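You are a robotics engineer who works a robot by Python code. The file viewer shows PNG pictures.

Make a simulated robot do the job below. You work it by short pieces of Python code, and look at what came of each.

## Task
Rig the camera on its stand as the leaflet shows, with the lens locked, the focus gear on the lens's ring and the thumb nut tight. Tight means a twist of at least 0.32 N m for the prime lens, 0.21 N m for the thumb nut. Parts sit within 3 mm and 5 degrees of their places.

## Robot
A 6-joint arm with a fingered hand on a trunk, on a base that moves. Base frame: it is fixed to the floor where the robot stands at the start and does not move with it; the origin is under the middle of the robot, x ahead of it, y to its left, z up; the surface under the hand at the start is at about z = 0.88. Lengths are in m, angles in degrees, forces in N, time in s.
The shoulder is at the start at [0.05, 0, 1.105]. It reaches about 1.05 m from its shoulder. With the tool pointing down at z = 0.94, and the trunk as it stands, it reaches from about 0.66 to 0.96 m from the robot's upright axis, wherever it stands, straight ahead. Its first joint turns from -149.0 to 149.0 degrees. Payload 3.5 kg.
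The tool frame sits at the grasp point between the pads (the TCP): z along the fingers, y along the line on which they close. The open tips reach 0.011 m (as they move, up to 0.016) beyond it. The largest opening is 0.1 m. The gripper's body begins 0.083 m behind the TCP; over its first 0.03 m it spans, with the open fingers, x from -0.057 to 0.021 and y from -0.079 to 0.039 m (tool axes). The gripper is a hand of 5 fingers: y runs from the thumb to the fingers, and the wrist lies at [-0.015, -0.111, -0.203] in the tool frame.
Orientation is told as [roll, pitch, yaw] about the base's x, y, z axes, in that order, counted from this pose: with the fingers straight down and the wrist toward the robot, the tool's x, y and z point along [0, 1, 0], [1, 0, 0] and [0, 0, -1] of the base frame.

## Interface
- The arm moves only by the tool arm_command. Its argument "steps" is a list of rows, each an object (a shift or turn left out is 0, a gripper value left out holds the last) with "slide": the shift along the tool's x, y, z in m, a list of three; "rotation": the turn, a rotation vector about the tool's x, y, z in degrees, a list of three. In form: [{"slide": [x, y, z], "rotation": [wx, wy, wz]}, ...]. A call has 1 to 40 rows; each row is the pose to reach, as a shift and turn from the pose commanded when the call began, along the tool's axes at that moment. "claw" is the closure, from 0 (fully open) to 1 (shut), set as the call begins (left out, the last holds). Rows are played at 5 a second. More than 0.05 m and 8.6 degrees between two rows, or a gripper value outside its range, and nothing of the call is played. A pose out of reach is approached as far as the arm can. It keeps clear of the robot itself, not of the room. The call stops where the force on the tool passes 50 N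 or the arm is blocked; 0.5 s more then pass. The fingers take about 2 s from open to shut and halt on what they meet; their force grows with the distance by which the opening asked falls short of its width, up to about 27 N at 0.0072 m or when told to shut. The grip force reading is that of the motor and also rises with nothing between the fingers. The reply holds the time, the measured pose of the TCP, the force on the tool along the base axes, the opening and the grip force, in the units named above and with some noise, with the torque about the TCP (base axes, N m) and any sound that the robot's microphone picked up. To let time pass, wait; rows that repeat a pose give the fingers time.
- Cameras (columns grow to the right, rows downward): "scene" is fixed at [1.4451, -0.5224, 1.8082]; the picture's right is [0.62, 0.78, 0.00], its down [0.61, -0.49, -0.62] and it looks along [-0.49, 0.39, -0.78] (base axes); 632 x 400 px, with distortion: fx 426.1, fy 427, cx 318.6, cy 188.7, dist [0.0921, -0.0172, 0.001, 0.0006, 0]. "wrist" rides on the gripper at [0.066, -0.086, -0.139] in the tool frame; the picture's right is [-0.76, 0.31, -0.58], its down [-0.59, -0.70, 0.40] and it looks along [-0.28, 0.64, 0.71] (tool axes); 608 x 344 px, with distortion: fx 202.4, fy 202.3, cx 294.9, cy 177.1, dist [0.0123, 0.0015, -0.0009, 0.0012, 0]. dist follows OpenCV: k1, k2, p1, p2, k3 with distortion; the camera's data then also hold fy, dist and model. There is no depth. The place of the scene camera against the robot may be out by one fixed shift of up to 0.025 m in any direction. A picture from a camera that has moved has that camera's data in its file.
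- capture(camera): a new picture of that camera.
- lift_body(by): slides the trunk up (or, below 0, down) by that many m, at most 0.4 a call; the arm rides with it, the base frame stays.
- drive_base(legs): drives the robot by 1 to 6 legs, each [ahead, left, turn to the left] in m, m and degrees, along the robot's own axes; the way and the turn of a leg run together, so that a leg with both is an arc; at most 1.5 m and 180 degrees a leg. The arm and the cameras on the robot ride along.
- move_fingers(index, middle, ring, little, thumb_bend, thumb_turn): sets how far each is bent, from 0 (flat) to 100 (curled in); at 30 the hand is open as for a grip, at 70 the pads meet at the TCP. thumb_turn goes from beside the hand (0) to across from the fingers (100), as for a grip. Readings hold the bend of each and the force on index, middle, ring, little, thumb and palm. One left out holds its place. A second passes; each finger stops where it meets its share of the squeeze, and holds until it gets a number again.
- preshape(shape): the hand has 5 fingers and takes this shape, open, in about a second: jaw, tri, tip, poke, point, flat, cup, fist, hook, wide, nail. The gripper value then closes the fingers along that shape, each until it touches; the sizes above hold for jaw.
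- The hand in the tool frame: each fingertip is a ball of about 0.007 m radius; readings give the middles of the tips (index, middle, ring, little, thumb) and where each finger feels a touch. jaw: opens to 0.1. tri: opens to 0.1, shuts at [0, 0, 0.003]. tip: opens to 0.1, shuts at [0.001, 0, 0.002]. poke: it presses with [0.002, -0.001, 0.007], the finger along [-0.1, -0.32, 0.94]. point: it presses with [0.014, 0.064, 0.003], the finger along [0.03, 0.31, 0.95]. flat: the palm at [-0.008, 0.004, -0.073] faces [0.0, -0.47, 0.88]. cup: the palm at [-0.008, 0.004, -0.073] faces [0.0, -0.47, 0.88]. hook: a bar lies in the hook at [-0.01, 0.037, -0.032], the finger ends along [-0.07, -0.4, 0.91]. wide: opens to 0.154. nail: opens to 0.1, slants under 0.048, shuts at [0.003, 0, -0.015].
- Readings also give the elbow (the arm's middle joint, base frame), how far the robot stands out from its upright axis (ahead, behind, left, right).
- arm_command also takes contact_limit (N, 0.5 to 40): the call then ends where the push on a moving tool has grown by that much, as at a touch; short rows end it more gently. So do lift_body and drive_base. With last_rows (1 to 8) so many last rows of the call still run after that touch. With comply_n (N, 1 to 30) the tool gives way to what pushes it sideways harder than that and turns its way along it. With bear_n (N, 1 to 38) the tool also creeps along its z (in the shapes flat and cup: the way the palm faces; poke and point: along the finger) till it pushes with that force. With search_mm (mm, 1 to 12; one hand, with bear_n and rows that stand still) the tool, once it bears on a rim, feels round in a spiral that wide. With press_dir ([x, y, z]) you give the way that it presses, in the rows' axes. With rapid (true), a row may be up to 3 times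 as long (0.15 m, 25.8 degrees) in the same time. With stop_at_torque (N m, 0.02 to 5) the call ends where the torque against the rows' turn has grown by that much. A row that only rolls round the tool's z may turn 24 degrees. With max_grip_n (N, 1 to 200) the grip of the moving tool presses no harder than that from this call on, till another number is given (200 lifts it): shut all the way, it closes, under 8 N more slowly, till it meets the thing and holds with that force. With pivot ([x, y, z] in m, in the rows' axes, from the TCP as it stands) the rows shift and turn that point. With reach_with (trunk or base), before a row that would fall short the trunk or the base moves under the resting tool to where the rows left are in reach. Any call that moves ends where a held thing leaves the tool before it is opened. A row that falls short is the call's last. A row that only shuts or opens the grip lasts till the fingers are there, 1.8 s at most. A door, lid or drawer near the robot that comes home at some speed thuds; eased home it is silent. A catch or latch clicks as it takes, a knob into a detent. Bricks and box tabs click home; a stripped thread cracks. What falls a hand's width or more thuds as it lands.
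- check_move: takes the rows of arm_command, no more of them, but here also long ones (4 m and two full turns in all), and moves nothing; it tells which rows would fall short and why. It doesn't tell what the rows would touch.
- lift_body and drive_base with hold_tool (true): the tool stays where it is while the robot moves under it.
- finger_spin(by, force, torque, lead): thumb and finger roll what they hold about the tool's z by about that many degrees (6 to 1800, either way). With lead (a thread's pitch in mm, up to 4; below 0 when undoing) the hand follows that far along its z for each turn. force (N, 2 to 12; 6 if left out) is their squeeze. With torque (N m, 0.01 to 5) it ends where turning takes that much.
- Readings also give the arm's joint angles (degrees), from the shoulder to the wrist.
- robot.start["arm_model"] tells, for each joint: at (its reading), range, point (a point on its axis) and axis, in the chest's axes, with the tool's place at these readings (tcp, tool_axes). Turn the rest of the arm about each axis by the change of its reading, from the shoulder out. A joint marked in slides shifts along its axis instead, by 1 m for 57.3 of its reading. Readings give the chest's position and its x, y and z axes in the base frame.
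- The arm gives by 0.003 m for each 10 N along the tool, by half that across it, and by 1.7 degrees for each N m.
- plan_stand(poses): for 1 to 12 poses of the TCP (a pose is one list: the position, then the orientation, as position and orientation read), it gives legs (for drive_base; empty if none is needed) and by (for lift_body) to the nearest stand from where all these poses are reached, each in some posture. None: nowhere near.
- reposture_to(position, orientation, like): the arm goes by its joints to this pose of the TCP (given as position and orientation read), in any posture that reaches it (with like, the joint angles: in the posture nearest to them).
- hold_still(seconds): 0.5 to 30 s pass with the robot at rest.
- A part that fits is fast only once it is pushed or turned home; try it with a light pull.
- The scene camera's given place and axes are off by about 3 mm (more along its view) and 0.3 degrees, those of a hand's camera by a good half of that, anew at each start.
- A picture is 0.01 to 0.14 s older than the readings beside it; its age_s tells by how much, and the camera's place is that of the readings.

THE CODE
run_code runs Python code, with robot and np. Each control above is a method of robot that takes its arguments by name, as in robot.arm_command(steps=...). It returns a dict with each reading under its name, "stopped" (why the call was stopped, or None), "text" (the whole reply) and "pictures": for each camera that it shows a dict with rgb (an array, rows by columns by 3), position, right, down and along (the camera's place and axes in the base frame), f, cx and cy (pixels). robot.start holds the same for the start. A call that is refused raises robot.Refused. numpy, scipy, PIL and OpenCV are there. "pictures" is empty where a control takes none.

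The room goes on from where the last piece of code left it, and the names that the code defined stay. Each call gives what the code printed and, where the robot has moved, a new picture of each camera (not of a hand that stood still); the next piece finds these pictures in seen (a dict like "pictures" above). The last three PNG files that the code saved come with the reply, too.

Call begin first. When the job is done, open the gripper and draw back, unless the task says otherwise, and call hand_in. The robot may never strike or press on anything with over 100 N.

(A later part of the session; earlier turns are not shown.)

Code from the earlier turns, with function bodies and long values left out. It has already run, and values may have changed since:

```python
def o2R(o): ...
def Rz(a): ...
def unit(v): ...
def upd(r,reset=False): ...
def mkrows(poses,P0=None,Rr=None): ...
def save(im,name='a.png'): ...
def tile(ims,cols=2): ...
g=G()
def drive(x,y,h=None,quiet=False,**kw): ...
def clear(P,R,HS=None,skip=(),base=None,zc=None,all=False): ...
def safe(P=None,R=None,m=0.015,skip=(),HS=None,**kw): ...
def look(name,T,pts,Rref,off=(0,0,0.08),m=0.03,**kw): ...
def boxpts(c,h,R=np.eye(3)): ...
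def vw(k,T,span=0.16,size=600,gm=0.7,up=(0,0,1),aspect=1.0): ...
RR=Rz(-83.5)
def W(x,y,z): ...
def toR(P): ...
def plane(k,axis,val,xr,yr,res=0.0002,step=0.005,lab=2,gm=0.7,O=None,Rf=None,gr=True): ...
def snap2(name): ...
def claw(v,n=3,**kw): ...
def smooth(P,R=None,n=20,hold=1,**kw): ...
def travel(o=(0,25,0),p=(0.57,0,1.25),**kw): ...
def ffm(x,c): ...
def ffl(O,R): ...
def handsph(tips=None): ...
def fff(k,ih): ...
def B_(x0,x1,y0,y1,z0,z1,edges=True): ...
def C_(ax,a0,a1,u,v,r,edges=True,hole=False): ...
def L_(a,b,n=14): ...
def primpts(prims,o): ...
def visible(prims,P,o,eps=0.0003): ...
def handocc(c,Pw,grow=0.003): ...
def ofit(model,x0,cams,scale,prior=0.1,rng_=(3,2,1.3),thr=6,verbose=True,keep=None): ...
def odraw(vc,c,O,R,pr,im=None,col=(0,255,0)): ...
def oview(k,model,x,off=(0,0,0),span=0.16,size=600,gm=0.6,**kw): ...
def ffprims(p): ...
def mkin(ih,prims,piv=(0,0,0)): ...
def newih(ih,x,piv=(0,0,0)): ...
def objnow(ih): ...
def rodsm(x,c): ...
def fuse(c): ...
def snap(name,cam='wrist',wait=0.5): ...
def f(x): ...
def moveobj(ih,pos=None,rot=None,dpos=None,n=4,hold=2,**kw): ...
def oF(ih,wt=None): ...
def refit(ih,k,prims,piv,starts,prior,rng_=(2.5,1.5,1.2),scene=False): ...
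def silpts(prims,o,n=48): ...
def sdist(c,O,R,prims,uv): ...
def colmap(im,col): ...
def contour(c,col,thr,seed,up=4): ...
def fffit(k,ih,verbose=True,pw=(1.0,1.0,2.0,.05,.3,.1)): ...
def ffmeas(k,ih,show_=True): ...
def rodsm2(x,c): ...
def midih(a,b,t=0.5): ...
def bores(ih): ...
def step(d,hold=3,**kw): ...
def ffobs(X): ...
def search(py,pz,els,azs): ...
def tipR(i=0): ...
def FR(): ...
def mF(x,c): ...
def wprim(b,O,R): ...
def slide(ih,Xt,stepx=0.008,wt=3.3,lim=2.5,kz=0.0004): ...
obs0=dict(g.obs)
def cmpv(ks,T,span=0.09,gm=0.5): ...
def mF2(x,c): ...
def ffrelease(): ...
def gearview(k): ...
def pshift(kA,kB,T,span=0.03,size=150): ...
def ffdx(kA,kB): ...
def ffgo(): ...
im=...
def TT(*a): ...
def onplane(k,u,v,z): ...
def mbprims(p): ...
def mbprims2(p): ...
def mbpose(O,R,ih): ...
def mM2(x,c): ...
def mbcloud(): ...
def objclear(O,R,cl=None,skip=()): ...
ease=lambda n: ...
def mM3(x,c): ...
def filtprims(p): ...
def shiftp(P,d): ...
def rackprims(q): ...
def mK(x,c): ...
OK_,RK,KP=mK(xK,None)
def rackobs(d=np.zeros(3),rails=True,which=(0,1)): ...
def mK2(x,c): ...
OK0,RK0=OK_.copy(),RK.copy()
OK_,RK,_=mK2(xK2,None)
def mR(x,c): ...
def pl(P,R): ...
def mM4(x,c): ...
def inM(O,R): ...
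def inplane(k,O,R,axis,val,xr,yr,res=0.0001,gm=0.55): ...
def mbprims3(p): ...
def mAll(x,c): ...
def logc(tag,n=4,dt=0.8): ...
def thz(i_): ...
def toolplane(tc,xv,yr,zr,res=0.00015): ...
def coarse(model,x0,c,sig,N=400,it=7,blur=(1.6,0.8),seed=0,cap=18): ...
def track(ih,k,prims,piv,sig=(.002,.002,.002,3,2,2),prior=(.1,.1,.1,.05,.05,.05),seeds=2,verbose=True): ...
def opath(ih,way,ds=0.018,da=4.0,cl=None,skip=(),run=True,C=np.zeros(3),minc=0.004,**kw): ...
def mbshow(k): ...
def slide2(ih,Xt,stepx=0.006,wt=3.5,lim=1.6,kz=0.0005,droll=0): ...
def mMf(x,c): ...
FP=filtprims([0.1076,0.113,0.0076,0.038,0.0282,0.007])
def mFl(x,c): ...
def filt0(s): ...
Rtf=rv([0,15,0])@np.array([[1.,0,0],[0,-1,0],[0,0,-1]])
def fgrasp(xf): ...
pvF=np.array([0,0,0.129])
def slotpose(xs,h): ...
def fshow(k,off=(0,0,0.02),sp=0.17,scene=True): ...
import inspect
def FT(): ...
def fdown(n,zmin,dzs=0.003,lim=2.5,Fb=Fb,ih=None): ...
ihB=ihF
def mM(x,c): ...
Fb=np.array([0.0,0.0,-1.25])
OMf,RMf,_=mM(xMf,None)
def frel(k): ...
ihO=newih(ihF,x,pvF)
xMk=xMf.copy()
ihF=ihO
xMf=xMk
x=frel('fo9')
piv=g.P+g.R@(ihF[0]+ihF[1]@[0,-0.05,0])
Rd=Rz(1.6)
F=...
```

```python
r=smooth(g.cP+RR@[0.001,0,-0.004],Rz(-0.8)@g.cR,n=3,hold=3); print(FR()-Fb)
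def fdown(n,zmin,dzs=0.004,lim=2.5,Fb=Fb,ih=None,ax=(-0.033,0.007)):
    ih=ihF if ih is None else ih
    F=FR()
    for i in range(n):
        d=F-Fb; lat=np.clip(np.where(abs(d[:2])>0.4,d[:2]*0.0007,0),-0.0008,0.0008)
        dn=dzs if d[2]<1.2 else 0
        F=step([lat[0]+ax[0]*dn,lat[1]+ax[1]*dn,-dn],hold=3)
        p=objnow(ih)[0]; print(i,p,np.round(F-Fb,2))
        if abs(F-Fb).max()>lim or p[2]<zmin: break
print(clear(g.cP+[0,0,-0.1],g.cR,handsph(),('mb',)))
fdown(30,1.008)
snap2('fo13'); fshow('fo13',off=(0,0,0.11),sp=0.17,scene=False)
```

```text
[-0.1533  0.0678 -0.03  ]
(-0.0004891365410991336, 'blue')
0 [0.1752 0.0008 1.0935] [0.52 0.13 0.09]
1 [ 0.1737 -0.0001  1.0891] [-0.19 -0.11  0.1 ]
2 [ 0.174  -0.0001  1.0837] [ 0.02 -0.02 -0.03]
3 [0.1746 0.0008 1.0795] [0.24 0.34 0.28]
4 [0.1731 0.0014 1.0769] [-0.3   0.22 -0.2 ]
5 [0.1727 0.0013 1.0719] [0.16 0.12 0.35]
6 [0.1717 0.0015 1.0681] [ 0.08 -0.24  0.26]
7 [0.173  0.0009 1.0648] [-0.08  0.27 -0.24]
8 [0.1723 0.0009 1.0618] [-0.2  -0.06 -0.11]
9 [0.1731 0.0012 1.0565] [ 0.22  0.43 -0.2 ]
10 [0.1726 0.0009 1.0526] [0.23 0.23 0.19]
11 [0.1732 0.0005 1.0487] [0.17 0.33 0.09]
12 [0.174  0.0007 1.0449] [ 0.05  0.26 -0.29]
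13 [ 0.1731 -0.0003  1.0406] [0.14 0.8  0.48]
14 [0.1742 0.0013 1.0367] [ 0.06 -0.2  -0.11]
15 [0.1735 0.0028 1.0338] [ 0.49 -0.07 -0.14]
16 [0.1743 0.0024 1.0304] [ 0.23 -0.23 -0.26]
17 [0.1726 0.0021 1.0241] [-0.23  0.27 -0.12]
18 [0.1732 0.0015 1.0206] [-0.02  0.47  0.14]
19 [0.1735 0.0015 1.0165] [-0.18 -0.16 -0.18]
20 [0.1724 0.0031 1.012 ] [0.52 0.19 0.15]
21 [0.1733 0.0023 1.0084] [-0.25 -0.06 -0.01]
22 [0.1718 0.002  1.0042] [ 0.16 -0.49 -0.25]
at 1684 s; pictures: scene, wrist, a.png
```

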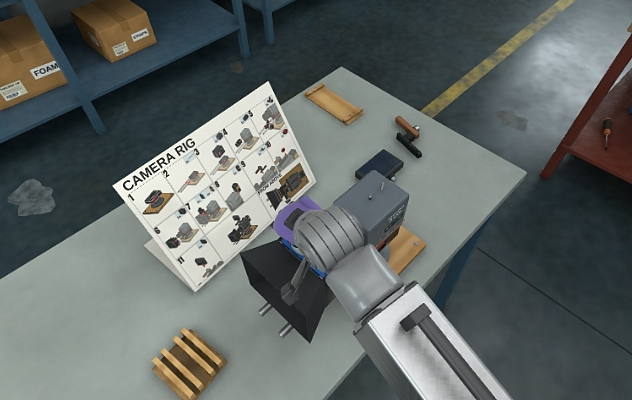

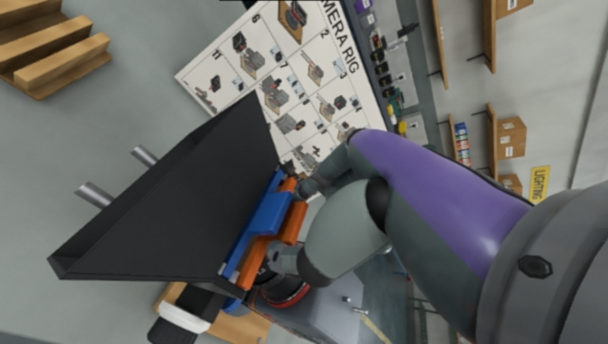

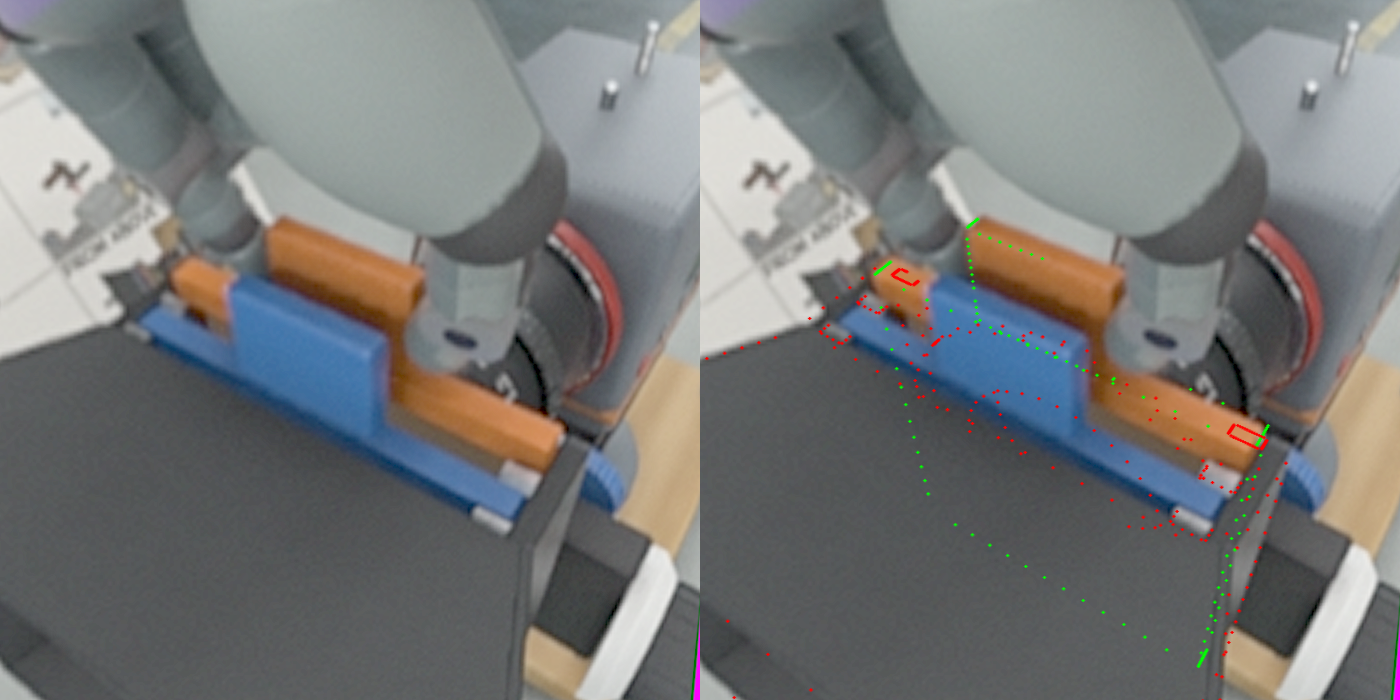

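```python
ok=False
for i in range(12):
    F=step([0,0,-0.0012],hold=3); p=objnow(ihF)[0]; print(i,p,np.round(F-Fb,2),g.r['finger forces'])
    if (F-Fb)[2]>1.5: ok=True; break
snap2('fo14'); fshow('fo14',off=(0,0,0.11),sp=0.17,scene=False)
```

```text
0 [0.1718 0.0021 1.0042] [ 0.31 -0.34  0.12] [6.5, 0.1, 0.1, 0.0, 6.5, 0.0]
1 [0.1736 0.0028 1.0024] [-0.12 -0.37 -0.08] [6.5, 0.0, 0.0, 0.0, 6.4, 0.0]
2 [0.1734 0.0019 1.001 ] [ 0.2  -0.48  0.  ] [6.5, 0.1, 0.0, 0.1, 6.4, 0.1]
3 [0.1739 0.002  1.001 ] [ 0.28 -0.32 -0.33] [6.9, 0.0, 0.0, 0.0, 6.9, 0.0]
4 [0.1727 0.0027 1.001 ] [0.02 0.03 0.34] [7.4, 0.0, 0.0, 0.1, 6.9, 0.0]
5 [0.1724 0.0025 1.0003] [ 0.21 -0.27 -0.08] [6.8, 0.0, 0.0, 0.0, 6.7, 0.0]
6 [0.1724 0.0024 0.9976] [-0.01 -0.51  0.1 ] [7.4, 0.1, 0.0, 0.0, 6.8, 0.1]
7 [0.1726 0.0023 0.9968] [ 0.24 -0.2   1.46] [6.5, 0.0, 0.1, 0.0, 7.0, 0.0]
8 [0.1717 0.0037 0.9961] [ 0.03 -0.15  3.8 ] [6.9, 0.1, 0.0, 0.1, 6.8, 0.0]
at 1693 s; pictures: scene, wrist, a.png
```

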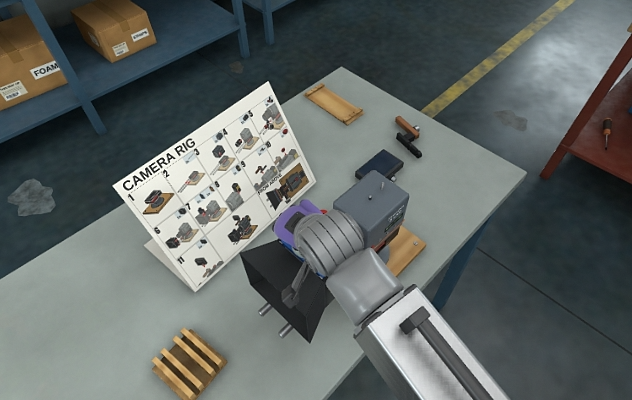

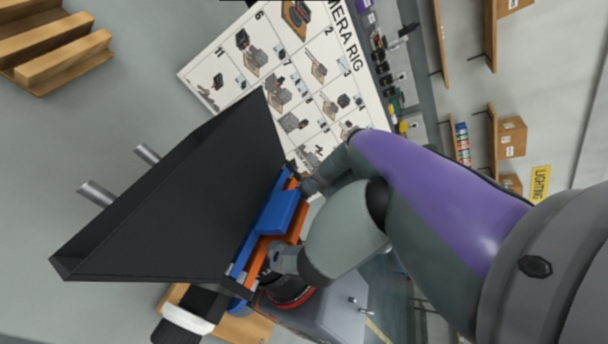

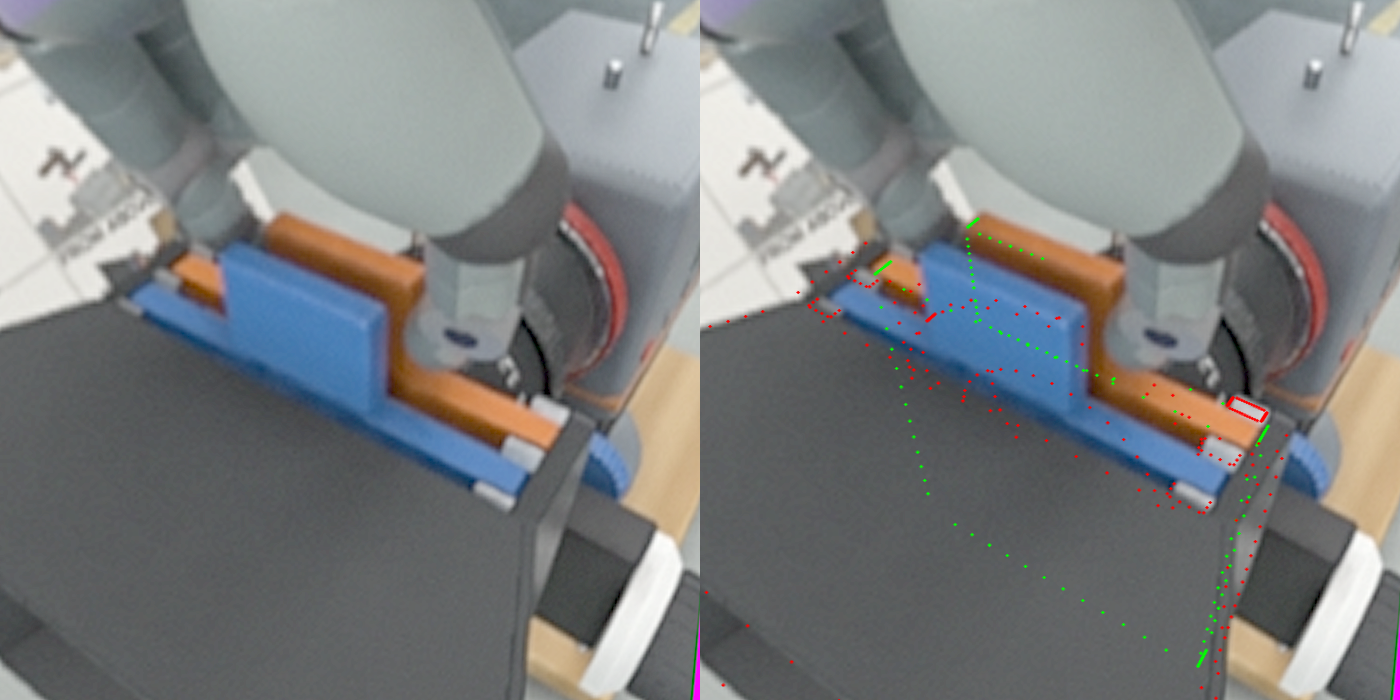

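```python
F=step([0,0,0.0012],hold=3); print(F-Fb)
r=claw(0.45,5); print(r['gripper_width'],r['finger forces'],FR())
r=smooth(g.cP+[0,0,0.07],g.cR,n=10,hold=3,contact_limit=3); print(r['stopped'])
obs0['orange']=wprim(FP[1],OMf+RMf@[0.0053,0,0.029],RMf); obs0['blue']=wprim(FP[1],OMf+RMf@[0.0191,0,0.029],RMf)
g.obs['orange']=obs0['orange']; g.obs['blue']=obs0['blue']
snap2('fo15')
xx=ofit(mM,xMf,[g.snaps['fo15']],np.array([0.002,0.001,0.001,0.7,1,0.7]))
save(tile([vw('fo15',OMf+RMf@[0.02,0,0.12],0.22,700,0.55)['rgb'],vw('fo15s',OMf+RMf@[0.02,0,0.08],0.35,700,0.55)['rgb']]))
print(KP[:5], toR(OK_), toR(OK0))
```

```text
[ 0.7888 -0.6736  2.52  ]
0.0577 [0.1, 0.0, 0.0, 0.0, 0.1, 0.1] [ 0.1011 -0.1726  0.36  ]
None
fit [0.1674 0.0008 0.968  0.5643 1.425  1.0468] n [257] med 0.26
[{'c': array([0.    , 0.    , 0.0025]), 'h': array([0.0477, 0.0547, 0.0025]), 'R': array([[1., 0., 0.],
       [0., 1., 0.],
       [0., 0., 1.]]), 'edges': True}, {'c': array([0.0351, 0.    , 0.0198]), 'h': array([0.005 , 0.0548, 0.0148]), 'R': array([[1., 0., 0.],
       [0., 1., 0.],
       [0., 0., 1.]]), 'edges': True}, {'c': array([0.015 , 0.    , 0.0198]), 'h': array([0.005 , 0.0548, 0.0148]), 'R': array([[1., 0., 0.],
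       [0., 1., 0.],
       [0., 0., 1.]]), 'edges': True}, {'c': array([-0.015 ,  0.    ,  0.0198]), 'h': array([0.005 , 0.0548, 0.0148]), 'R': array([[1., 0., 0.],
       [0., 1., 0.],
       [0., 0., 1.]]), 'edges': True}, {'c': array([-0.0351,  0.    ,  0.0198]), 'h': array([0.005 , 0.0548, 0.0148]), 'R': array([[1., 0., 0.],
       [0., 1., 0.],
       [0., 0., 1.]]), 'edges': True}] [ 0.4341 -0.0809  0.88  ] [ 0.3732 -0.09    0.88  ]
at 1700 s; pictures: scene, wrist, a.png
```

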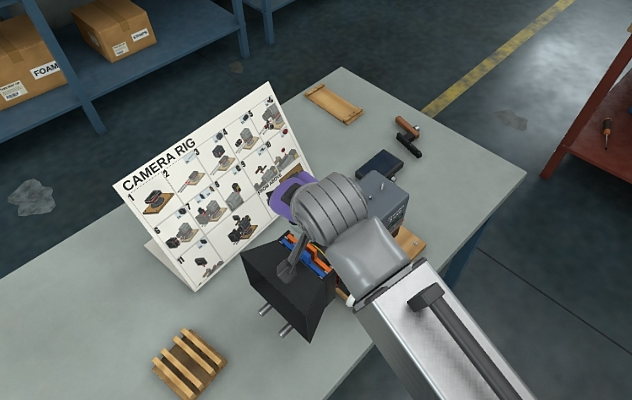

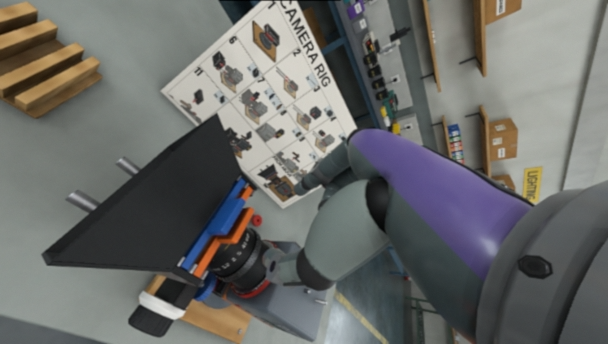

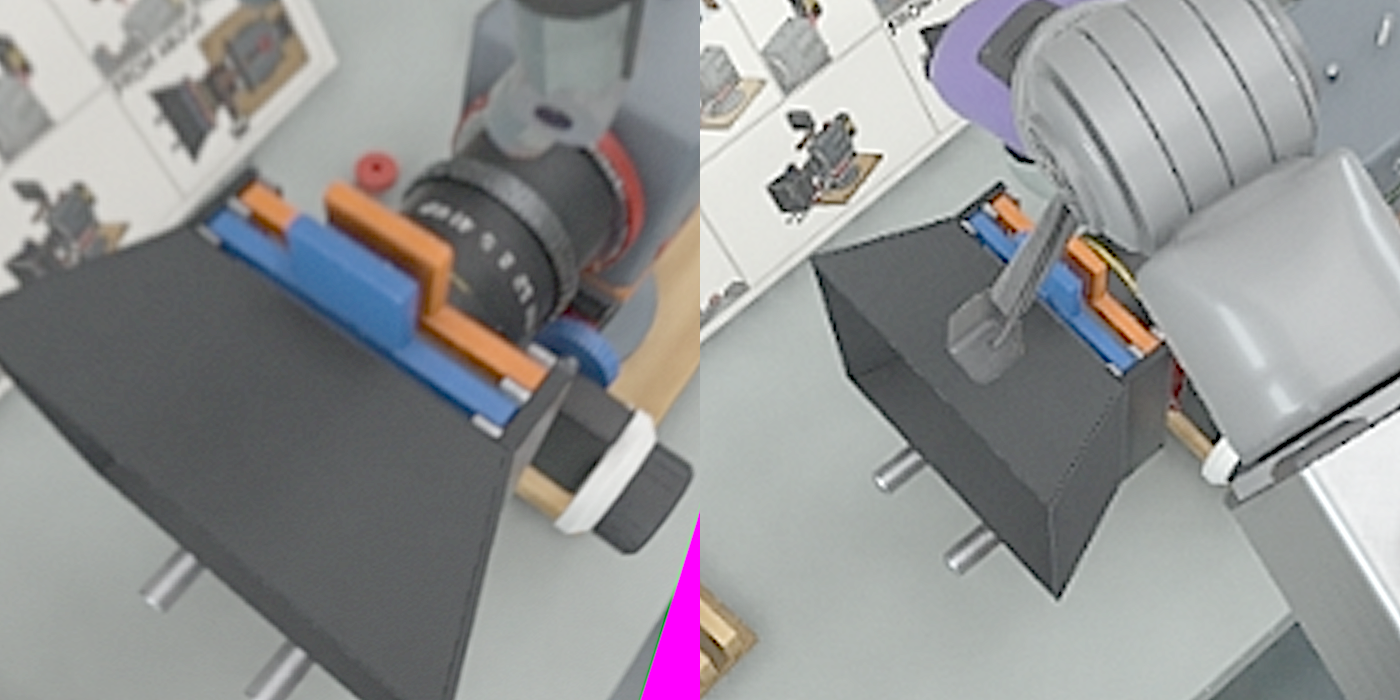

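```python
def mKr(x,c): return W(x[0],x[1],0.88+x[3]),RR@Rz(x[2]),KP[:5]
xk=ofit(mKr,np.array([0.4341,-0.0809,7.4,0]),[g.snaps[k] for k in ('fo15','fo3','fo2','fo12')],np.array([0.002,0.002,1,0.0005]))
OK_,RK,_=mKr(xk,None); OK_[2]=0.88
print(RK0.T@(OK_-OK0))
Rp=RK@Rtf
def pushpose(xr,z=0.904,O=None): 
    O=OK_ if O is None else O
    return O+RK@[xr,0,z-0.88]-Rp@[0.0,0,0.002],Rp
P,R=pushpose(0.060)
for k in list(g.obs):
    if k[0]=='k' and k[1:].isdigit(): g.obs.pop(k); obs0.pop(k,None)
g.obs.update(rackobs(which=()))
print(clear(P,R,handsph()),clear(P-RK[:,0]*0.075,R,handsph(),('k0','k1','k2','k3','k4')))
print(robot.check_move(steps=mkrows([(P+[0,0,0.2],R),(P,R),(P-RK[:,0]*0.075,R)]))['text'][:300])
```

```text
fit [ 0.4341 -0.0811  7.357  -0.0006] n [234, 291, 397, 180] med 0.27
[0.0616 0.0016 0.    ]
(0.010987191502696022, 'k1') (0.014499347451545942, 'table')
every row is in reach
fingertips at the last pose, as now bent (base frame): [[1.031, -0.553, 0.903], [1.075, -0.544, 0.941], [1.077, -0.529, 0.952], [1.075, -0.523, 0.963], [1.099, -0.536, 0.904]]
at 1700 s; pictures: scene, wrist
```

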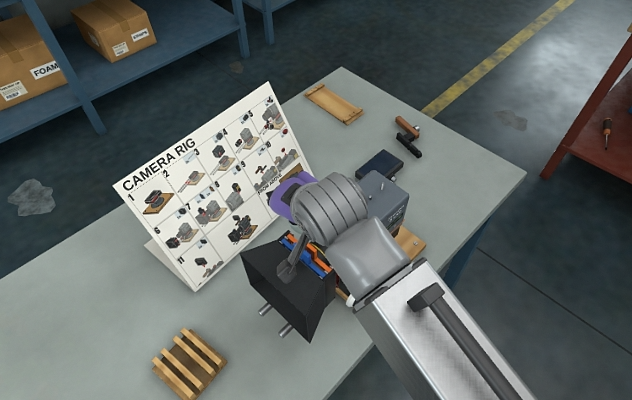

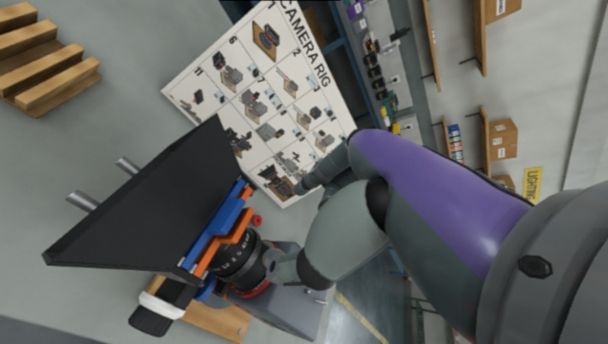

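```python
P1=g.cP.copy(); P1[2]=1.21
r=safe(P1,g.cR,m=0.005,quiet=True)
P2=P.copy(); P2[2]=1.21
r=safe(P2,R,m=0.01,quiet=True)
r=safe(P+[0,0,0.04],R,m=0.008,quiet=True)
r=smooth(P,R,n=8,hold=3,contact_limit=3); print(r['stopped'])
inM(OK_,RK)
```

```text
None
tips [[0.0619, -0.0331, 0.0221], [0.0628, 0.0118, 0.0592], [0.05, 0.0172, 0.0708], [0.0436, 0.0169, 0.0809], [0.0619, 0.036, 0.0231]]
touch []
at 1709 s; pictures: scene, wrist
```

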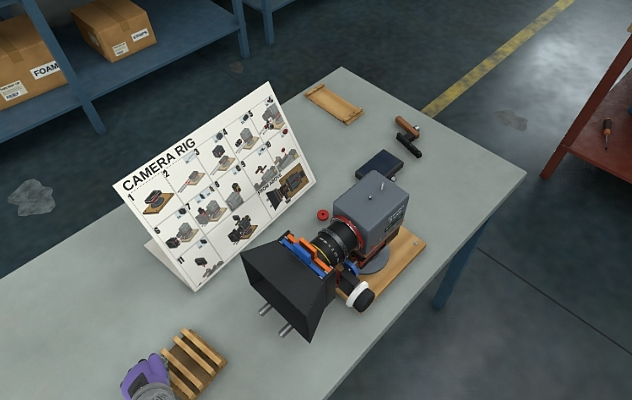

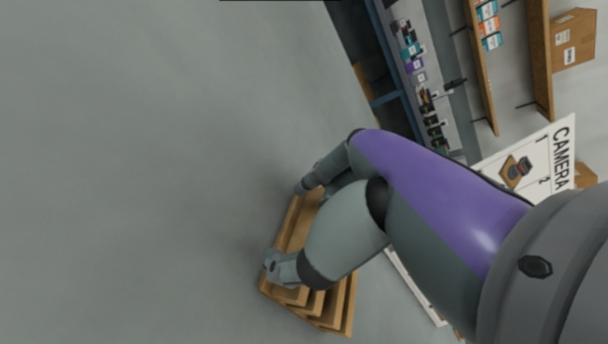

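```python
d=OK0-OK_; d[2]=0
tot=d+unit(d)*0.0135
r=smooth(g.cP+tot,g.cR,n=22,hold=3,contact_limit=6); print(r['stopped'],FR(),r['finger forces'])
r=smooth(g.cP-unit(d)*0.012,g.cR,n=4,hold=1)
r=smooth(g.cP+[0,0,0.12],g.cR,n=10,hold=3)
snap2('rk9')
xk0=np.r_[toR(OK0)[:2],6.9,0]
xk=ofit(mKr,xk0,[g.snaps[k] for k in ('rk9','rk9s')],np.array([0.003,0.003,2,0.0005]),rng_=(5,3,2,1.3))
print(xk-xk0)
save(tile([oview('rk9',mKr,xk,span=0.2,size=600),oview('rk9s',mKr,xk,span=0.2,size=600)]))
```

```text
None [ 0.2893 -0.0229  0.13  ] [0.1, 0.0, 0.0, 0.0, 0.2, 0.0]
fit [ 0.3739 -0.0889  7.5455 -0.0008] n [386, 225] med 0.2
[ 0.0007  0.0011  0.6455 -0.0008]
at 1719 s; pictures: scene, wrist, a.png
```

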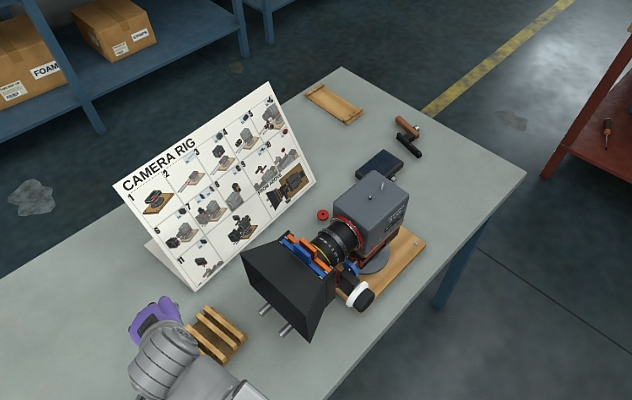

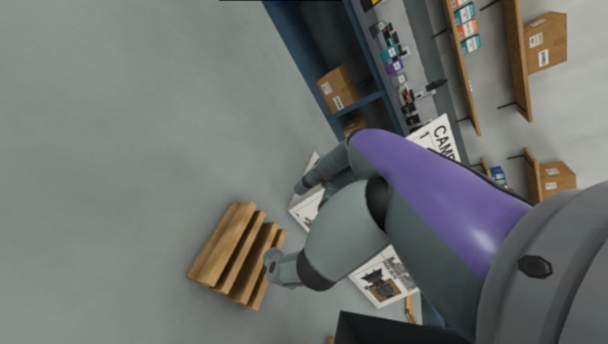

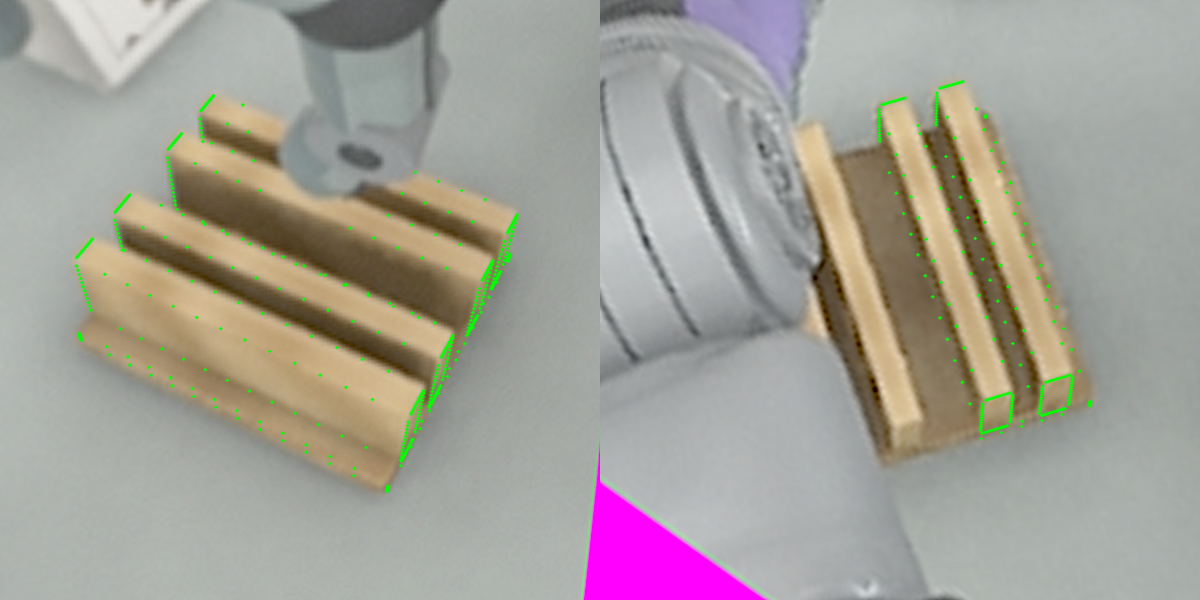

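```python
OK_,RK,_=mKr(xk,None); OK_[2]=0.88
for k in list(g.obs):
    if k[0]=='k' and k[1:].isdigit(): g.obs.pop(k)
obs0['rack']=wprim({'c':np.array([0,0,0.0175]),'h':np.array([0.048,0.055,0.0175]),'R':np.eye(3)},OK_,RK); g.obs['rack']=obs0['rack']
print(list(g.snaps.keys()))
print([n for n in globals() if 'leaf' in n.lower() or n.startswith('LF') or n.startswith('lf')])
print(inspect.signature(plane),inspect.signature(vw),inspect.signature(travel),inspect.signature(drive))
print(g.obs['leaf'],g.obs['bat'],g.obs['leafp'])
import os; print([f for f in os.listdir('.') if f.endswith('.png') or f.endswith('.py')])
```

```text
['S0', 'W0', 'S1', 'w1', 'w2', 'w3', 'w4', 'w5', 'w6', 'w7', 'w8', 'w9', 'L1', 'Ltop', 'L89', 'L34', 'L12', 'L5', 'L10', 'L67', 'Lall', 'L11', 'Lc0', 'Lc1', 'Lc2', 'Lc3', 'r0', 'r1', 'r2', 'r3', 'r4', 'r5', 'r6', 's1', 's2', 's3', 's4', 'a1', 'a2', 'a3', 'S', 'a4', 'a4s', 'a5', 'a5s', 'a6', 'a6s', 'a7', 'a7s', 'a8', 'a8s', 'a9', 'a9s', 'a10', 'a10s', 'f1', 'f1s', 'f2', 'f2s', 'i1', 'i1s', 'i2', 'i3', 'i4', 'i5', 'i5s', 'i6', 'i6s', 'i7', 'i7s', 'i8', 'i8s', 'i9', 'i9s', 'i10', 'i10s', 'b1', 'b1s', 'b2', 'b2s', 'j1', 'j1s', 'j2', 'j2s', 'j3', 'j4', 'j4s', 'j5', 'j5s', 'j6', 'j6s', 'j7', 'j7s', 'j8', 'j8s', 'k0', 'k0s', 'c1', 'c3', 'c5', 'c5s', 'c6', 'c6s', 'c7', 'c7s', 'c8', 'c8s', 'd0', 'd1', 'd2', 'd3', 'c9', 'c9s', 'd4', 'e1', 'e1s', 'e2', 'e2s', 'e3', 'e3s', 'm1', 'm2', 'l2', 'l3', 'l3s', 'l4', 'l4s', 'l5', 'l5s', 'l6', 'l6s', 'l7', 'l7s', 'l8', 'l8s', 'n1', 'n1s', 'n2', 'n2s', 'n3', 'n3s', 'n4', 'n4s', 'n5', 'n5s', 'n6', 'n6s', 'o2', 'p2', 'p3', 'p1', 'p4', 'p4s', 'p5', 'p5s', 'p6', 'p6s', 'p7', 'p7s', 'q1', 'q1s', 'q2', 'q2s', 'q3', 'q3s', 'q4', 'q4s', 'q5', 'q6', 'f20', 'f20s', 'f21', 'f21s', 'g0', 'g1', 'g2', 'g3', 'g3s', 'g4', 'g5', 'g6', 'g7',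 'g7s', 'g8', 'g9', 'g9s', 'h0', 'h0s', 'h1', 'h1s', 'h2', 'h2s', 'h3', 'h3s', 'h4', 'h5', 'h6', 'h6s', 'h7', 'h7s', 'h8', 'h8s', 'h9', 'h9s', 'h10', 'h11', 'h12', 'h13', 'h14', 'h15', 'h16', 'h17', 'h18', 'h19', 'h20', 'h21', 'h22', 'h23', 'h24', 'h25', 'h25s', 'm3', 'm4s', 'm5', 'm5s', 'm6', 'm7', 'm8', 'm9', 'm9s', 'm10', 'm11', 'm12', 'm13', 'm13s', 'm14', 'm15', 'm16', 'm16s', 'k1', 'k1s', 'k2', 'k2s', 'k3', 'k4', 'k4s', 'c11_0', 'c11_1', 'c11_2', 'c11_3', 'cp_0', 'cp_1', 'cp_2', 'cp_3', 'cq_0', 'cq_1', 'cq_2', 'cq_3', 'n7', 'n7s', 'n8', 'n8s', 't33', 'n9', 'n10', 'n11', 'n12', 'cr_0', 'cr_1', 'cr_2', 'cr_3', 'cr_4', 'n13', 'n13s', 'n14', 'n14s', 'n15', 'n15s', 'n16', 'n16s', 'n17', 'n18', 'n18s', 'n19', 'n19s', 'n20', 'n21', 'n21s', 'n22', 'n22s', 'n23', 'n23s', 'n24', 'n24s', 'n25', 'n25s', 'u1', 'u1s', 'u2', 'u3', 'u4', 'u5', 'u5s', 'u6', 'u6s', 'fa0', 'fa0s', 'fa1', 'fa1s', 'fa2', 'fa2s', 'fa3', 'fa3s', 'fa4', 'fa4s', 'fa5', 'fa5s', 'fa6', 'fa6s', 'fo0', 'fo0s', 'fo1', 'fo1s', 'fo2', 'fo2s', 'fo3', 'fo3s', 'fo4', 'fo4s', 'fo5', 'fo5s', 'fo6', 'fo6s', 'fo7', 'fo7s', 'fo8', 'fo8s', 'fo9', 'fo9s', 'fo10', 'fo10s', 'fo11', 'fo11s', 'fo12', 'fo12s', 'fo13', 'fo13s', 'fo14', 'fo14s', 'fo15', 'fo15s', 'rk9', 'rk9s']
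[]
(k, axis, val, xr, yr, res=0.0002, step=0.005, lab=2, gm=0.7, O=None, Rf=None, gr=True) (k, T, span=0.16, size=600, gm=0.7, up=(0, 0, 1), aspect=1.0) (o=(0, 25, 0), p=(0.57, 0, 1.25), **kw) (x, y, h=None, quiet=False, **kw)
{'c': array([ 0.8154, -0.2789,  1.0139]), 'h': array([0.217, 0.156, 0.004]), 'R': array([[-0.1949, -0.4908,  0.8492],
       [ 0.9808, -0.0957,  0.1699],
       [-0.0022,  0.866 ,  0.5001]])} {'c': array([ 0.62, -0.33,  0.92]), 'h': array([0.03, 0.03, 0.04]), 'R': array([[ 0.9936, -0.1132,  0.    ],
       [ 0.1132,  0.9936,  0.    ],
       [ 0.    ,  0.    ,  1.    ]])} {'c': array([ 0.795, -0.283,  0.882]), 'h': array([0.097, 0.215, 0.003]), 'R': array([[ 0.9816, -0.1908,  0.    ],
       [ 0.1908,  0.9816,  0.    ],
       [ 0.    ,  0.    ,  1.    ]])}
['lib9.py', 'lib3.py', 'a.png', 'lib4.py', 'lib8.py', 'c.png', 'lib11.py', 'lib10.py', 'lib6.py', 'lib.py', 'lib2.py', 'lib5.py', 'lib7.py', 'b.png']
at 1719 s; pictures: none, as the robot has not moved
```

```python
lf=g.obs['leaf']; Ol=lf['c']+lf['R'][:,2]*0.003; Rl=lf['R']
def lfv(k,xr,yr,res=0.00015):
    return plane(k,2,0.0,xr,yr,res=res,gm=0.8,O=Ol,Rf=Rl,gr=False)
im=lfv('Lall',(-0.22,0.22),(-0.16,0.16),res=0.00035)
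save(im)
print(im.shape)
```

```text
Traceback (most recent call last):
  File "code283", line 4, in <module>
    im=lfv('Lall',(-0.22,0.22),(-0.16,0.16),res=0.00035)
  File "code283", line 3, in lfv
    return plane(k,2,0.0,xr,yr,res=res,gm=0.8,O=Ol,Rf=Rl,gr=False)
KeyError: 2
at 1719 s; pictures: none, as the robot has not moved
```

```python
def lfv(k,xr,yr,res=0.00015):
    return plane(k,'z',0.0,xr,yr,res=res,gm=0.8,O=Ol,Rf=Rl,gr=False)
try: im=lfv('Lall',(-0.22,0.22),(-0.16,0.16),res=0.00035)
except KeyError:
    def lfv(k,xr,yr,res=0.00015):
        return plane(k,'Z',0.0,xr,yr,res=res,gm=0.8,O=Ol,Rf=Rl,gr=False)
    im=lfv('Lall',(-0.22,0.22),(-0.16,0.16),res=0.00035)
im=im['rgb'] if isinstance(im,dict) else im
save(im)
print(im.shape)
```

```text
(915, 1258, 3)
at 1719 s; pictures: a.png
```

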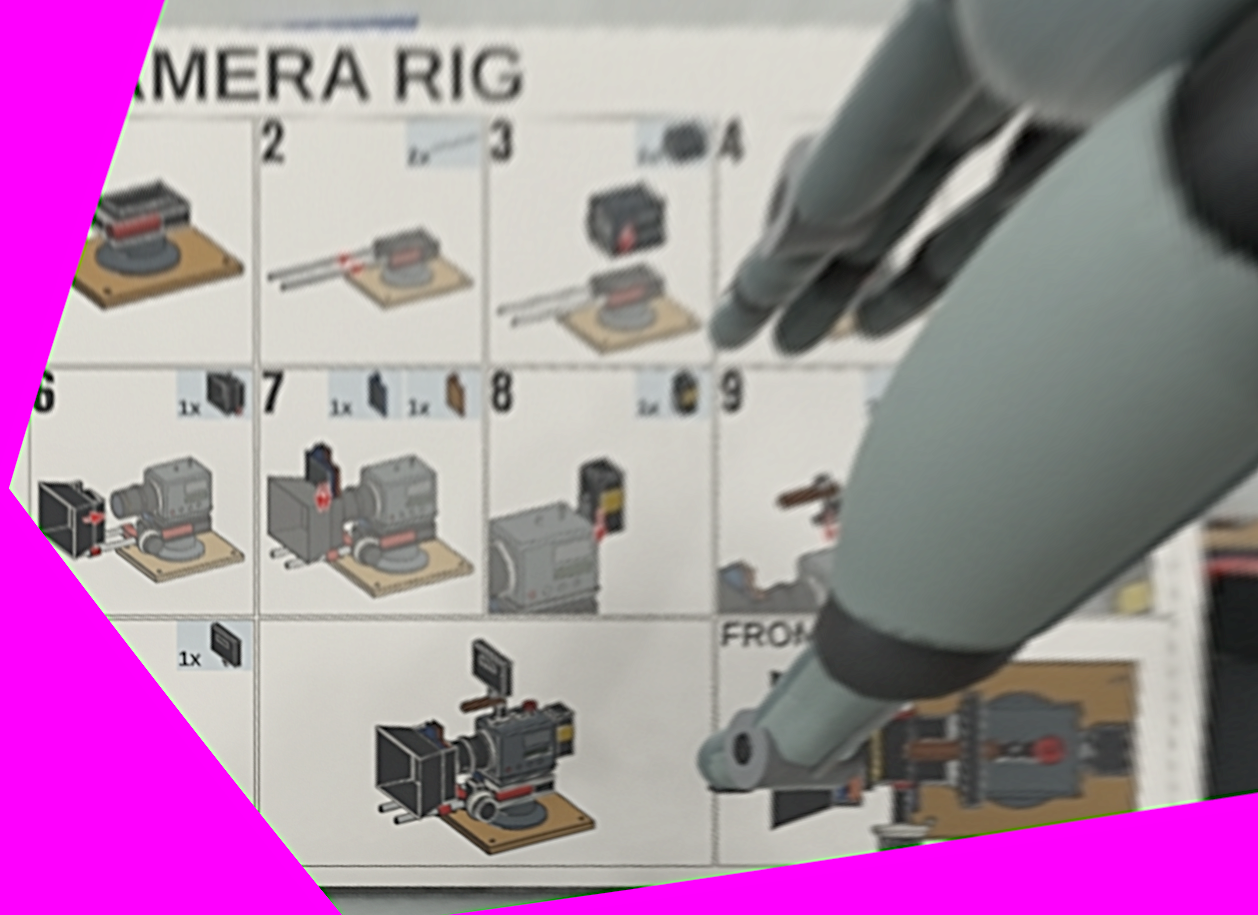

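```python
def L_im(k,xr,yr,res):
    im=lfv(k,xr,yr,res); return im['rgb'] if isinstance(im,dict) else im
import cv2
a=L_im('L89',(-0.052,0.033),(-0.058,0.034),0.00013)
b=L_im('L89',(0.028,0.113),(-0.058,0.034),0.00013)
c_=L_im('L10',(0.108,0.193),(-0.058,0.034),0.00013)
d=L_im('L11',(-0.212,-0.127),(-0.146,-0.054),0.00013)
save(np.vstack([np.hstack([a,b]),np.hstack([c_,d])]))
e=L_im('Ltop',(0.028,0.193),(-0.146,-0.054),0.00013)
f_=L_im('Lall',(-0.132,0.033),(-0.146,-0.054),0.00013)
from PIL import Image
Image.fromarray(np.vstack([e,f_])).save('b.png')
```

```text
at 1719 s; pictures: a.png, b.png
```

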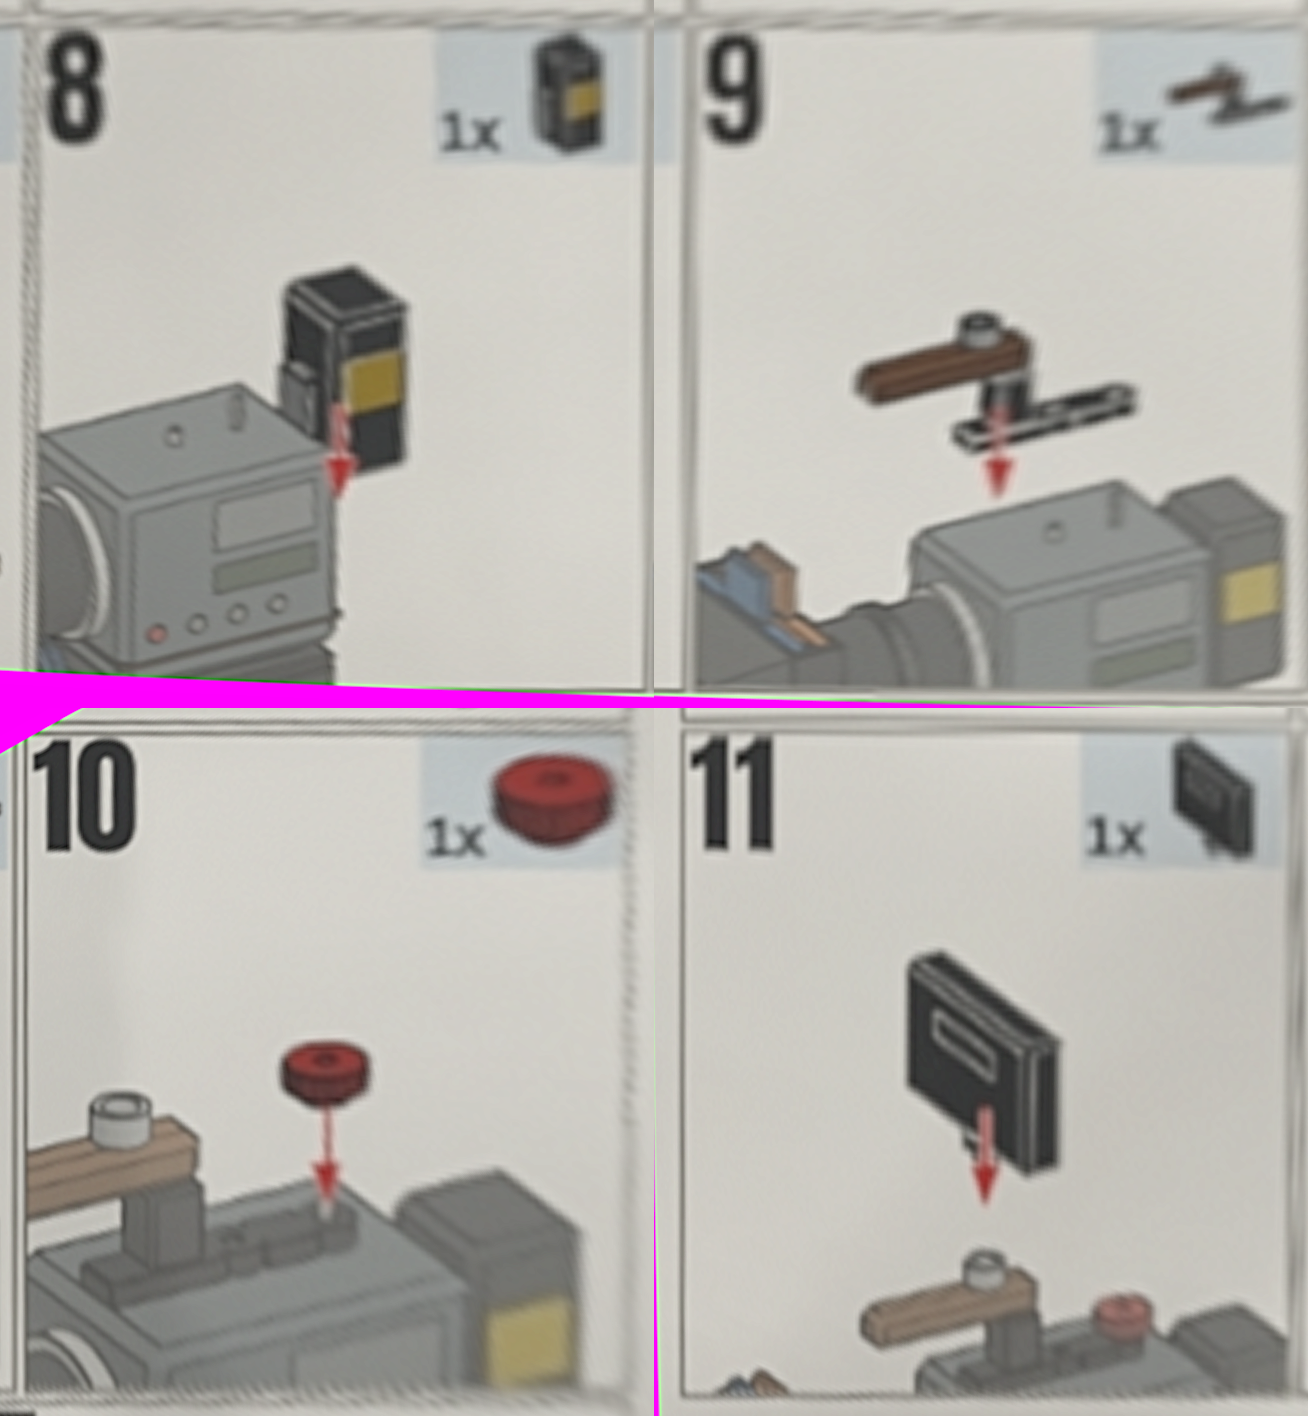

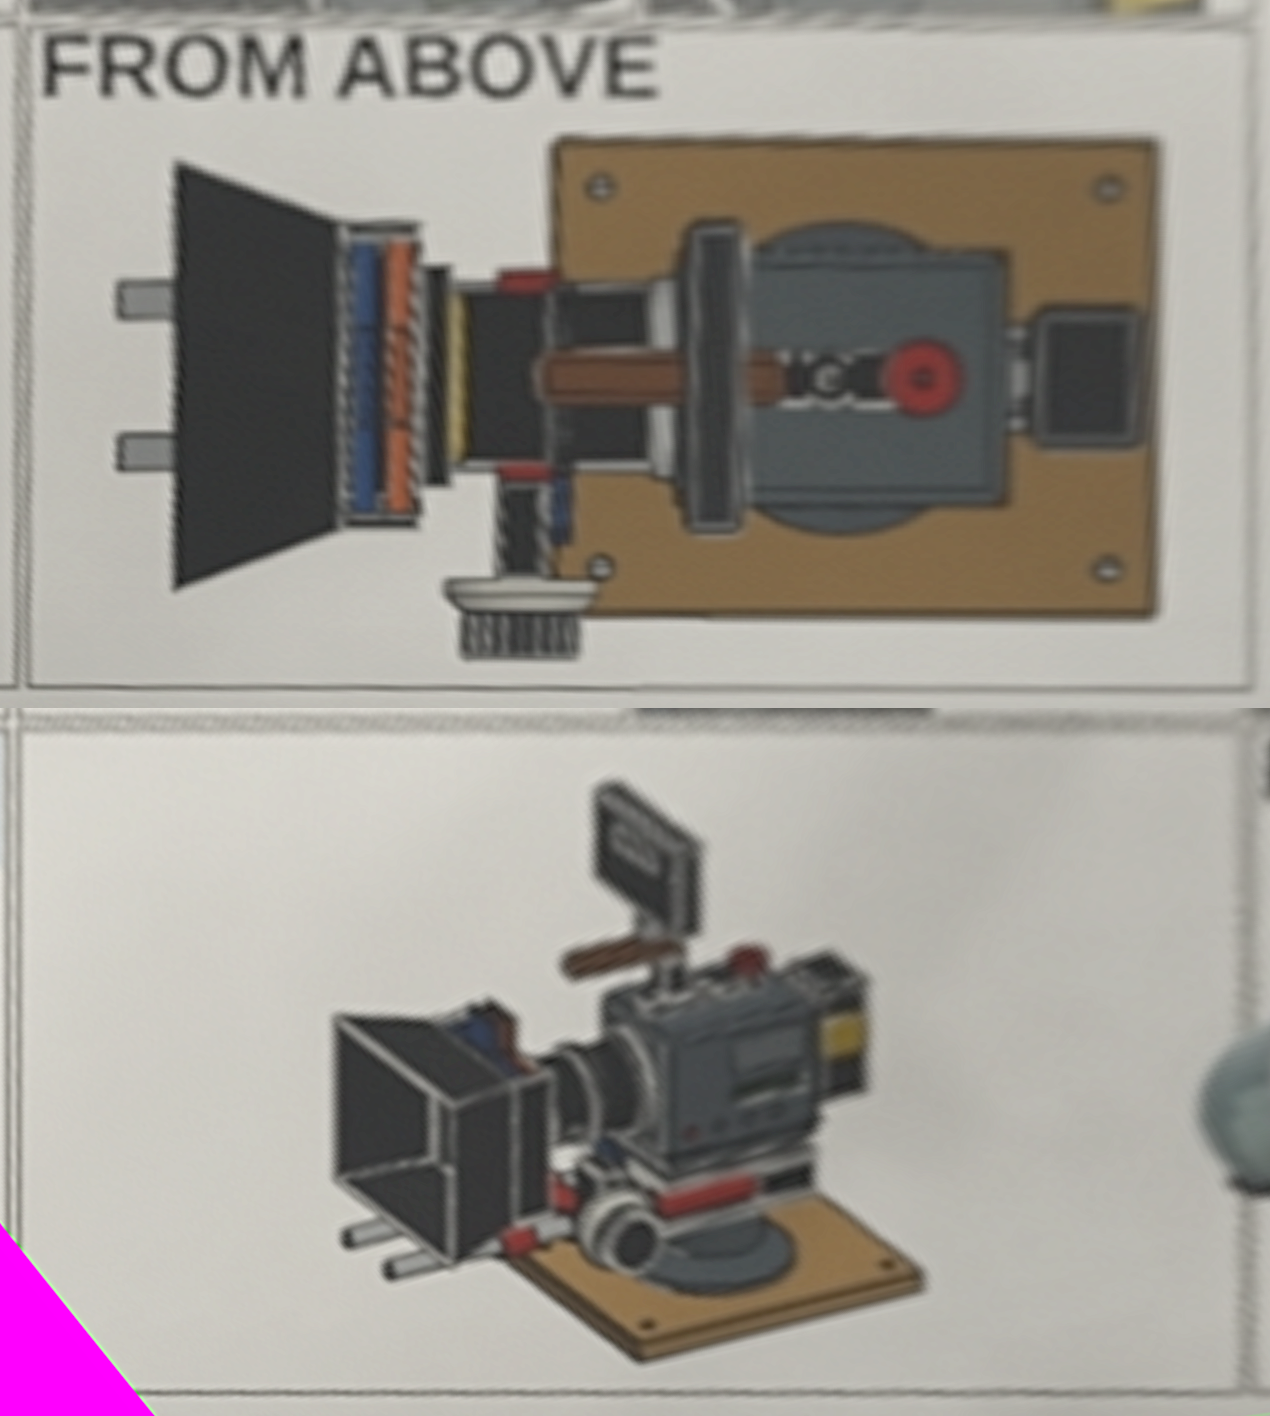

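```python
P1=g.cP.copy(); P1[2]=1.25
r=safe(P1,g.cR,m=0.01,quiet=True)
upd(robot.preshape(shape='jaw'))
travel()
drive(1.80,0.15,-173.5)
print(g.r['robot x, y, heading'])
snap2('v0')
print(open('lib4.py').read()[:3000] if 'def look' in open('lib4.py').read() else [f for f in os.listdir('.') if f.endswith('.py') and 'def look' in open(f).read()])
```

```text
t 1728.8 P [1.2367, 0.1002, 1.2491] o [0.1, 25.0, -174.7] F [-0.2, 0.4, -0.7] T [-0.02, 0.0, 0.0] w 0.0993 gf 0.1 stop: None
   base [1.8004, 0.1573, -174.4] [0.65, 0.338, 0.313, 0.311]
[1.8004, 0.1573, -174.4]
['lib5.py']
at 1729 s; pictures: scene, wrist
```

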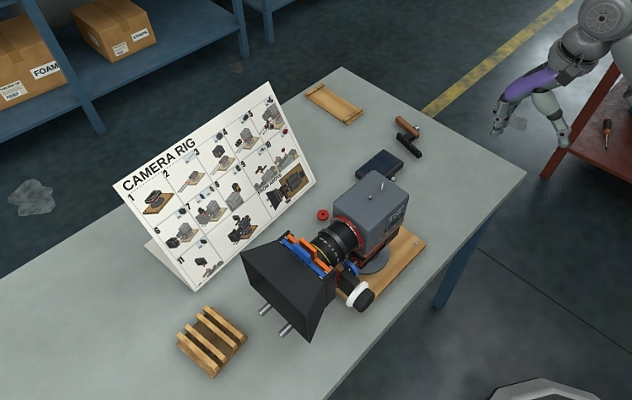

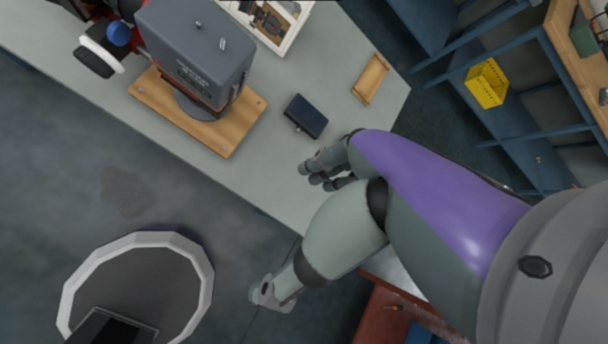

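```python
T=W(-0.07,0,1.06); pts=boxpts(T,[0.008,0.045,0.05],RR)
Rref=Rz(-174)@o2R([0,25,0])
c=look('v1',T,pts,Rref,vdir=RR@unit([1,-0.35,-0.5]),vtol=18,maxang=100,m=0.03,dmax=0.2)
c2=look('v2',T,pts,Rref,vdir=RR@unit([0.45,-0.1,-1]),vtol=15,maxang=100,m=0.03,dmax=0.2)
ims=[vw(k,T,0.15,700,0.55)['rgb'] for k in ('v1','v2') if k in g.snaps]
save(tile(ims))
```

```text
v1 2.08 [ 1.0017 -0.0394  1.0387] [21.6, -31.9, -140.2] [5.5, 84.5, 0.0, 10.6, 72.1, -57.9, -65.9]
v2 2.07 [1.0837 0.0305 1.0126] [7.2, 17.8, 167.6] [-2.9, 93.6, 0.0, 8.3, -1.3, -73.4, 24.2]
at 1741 s; pictures: scene, wrist, a.png
```

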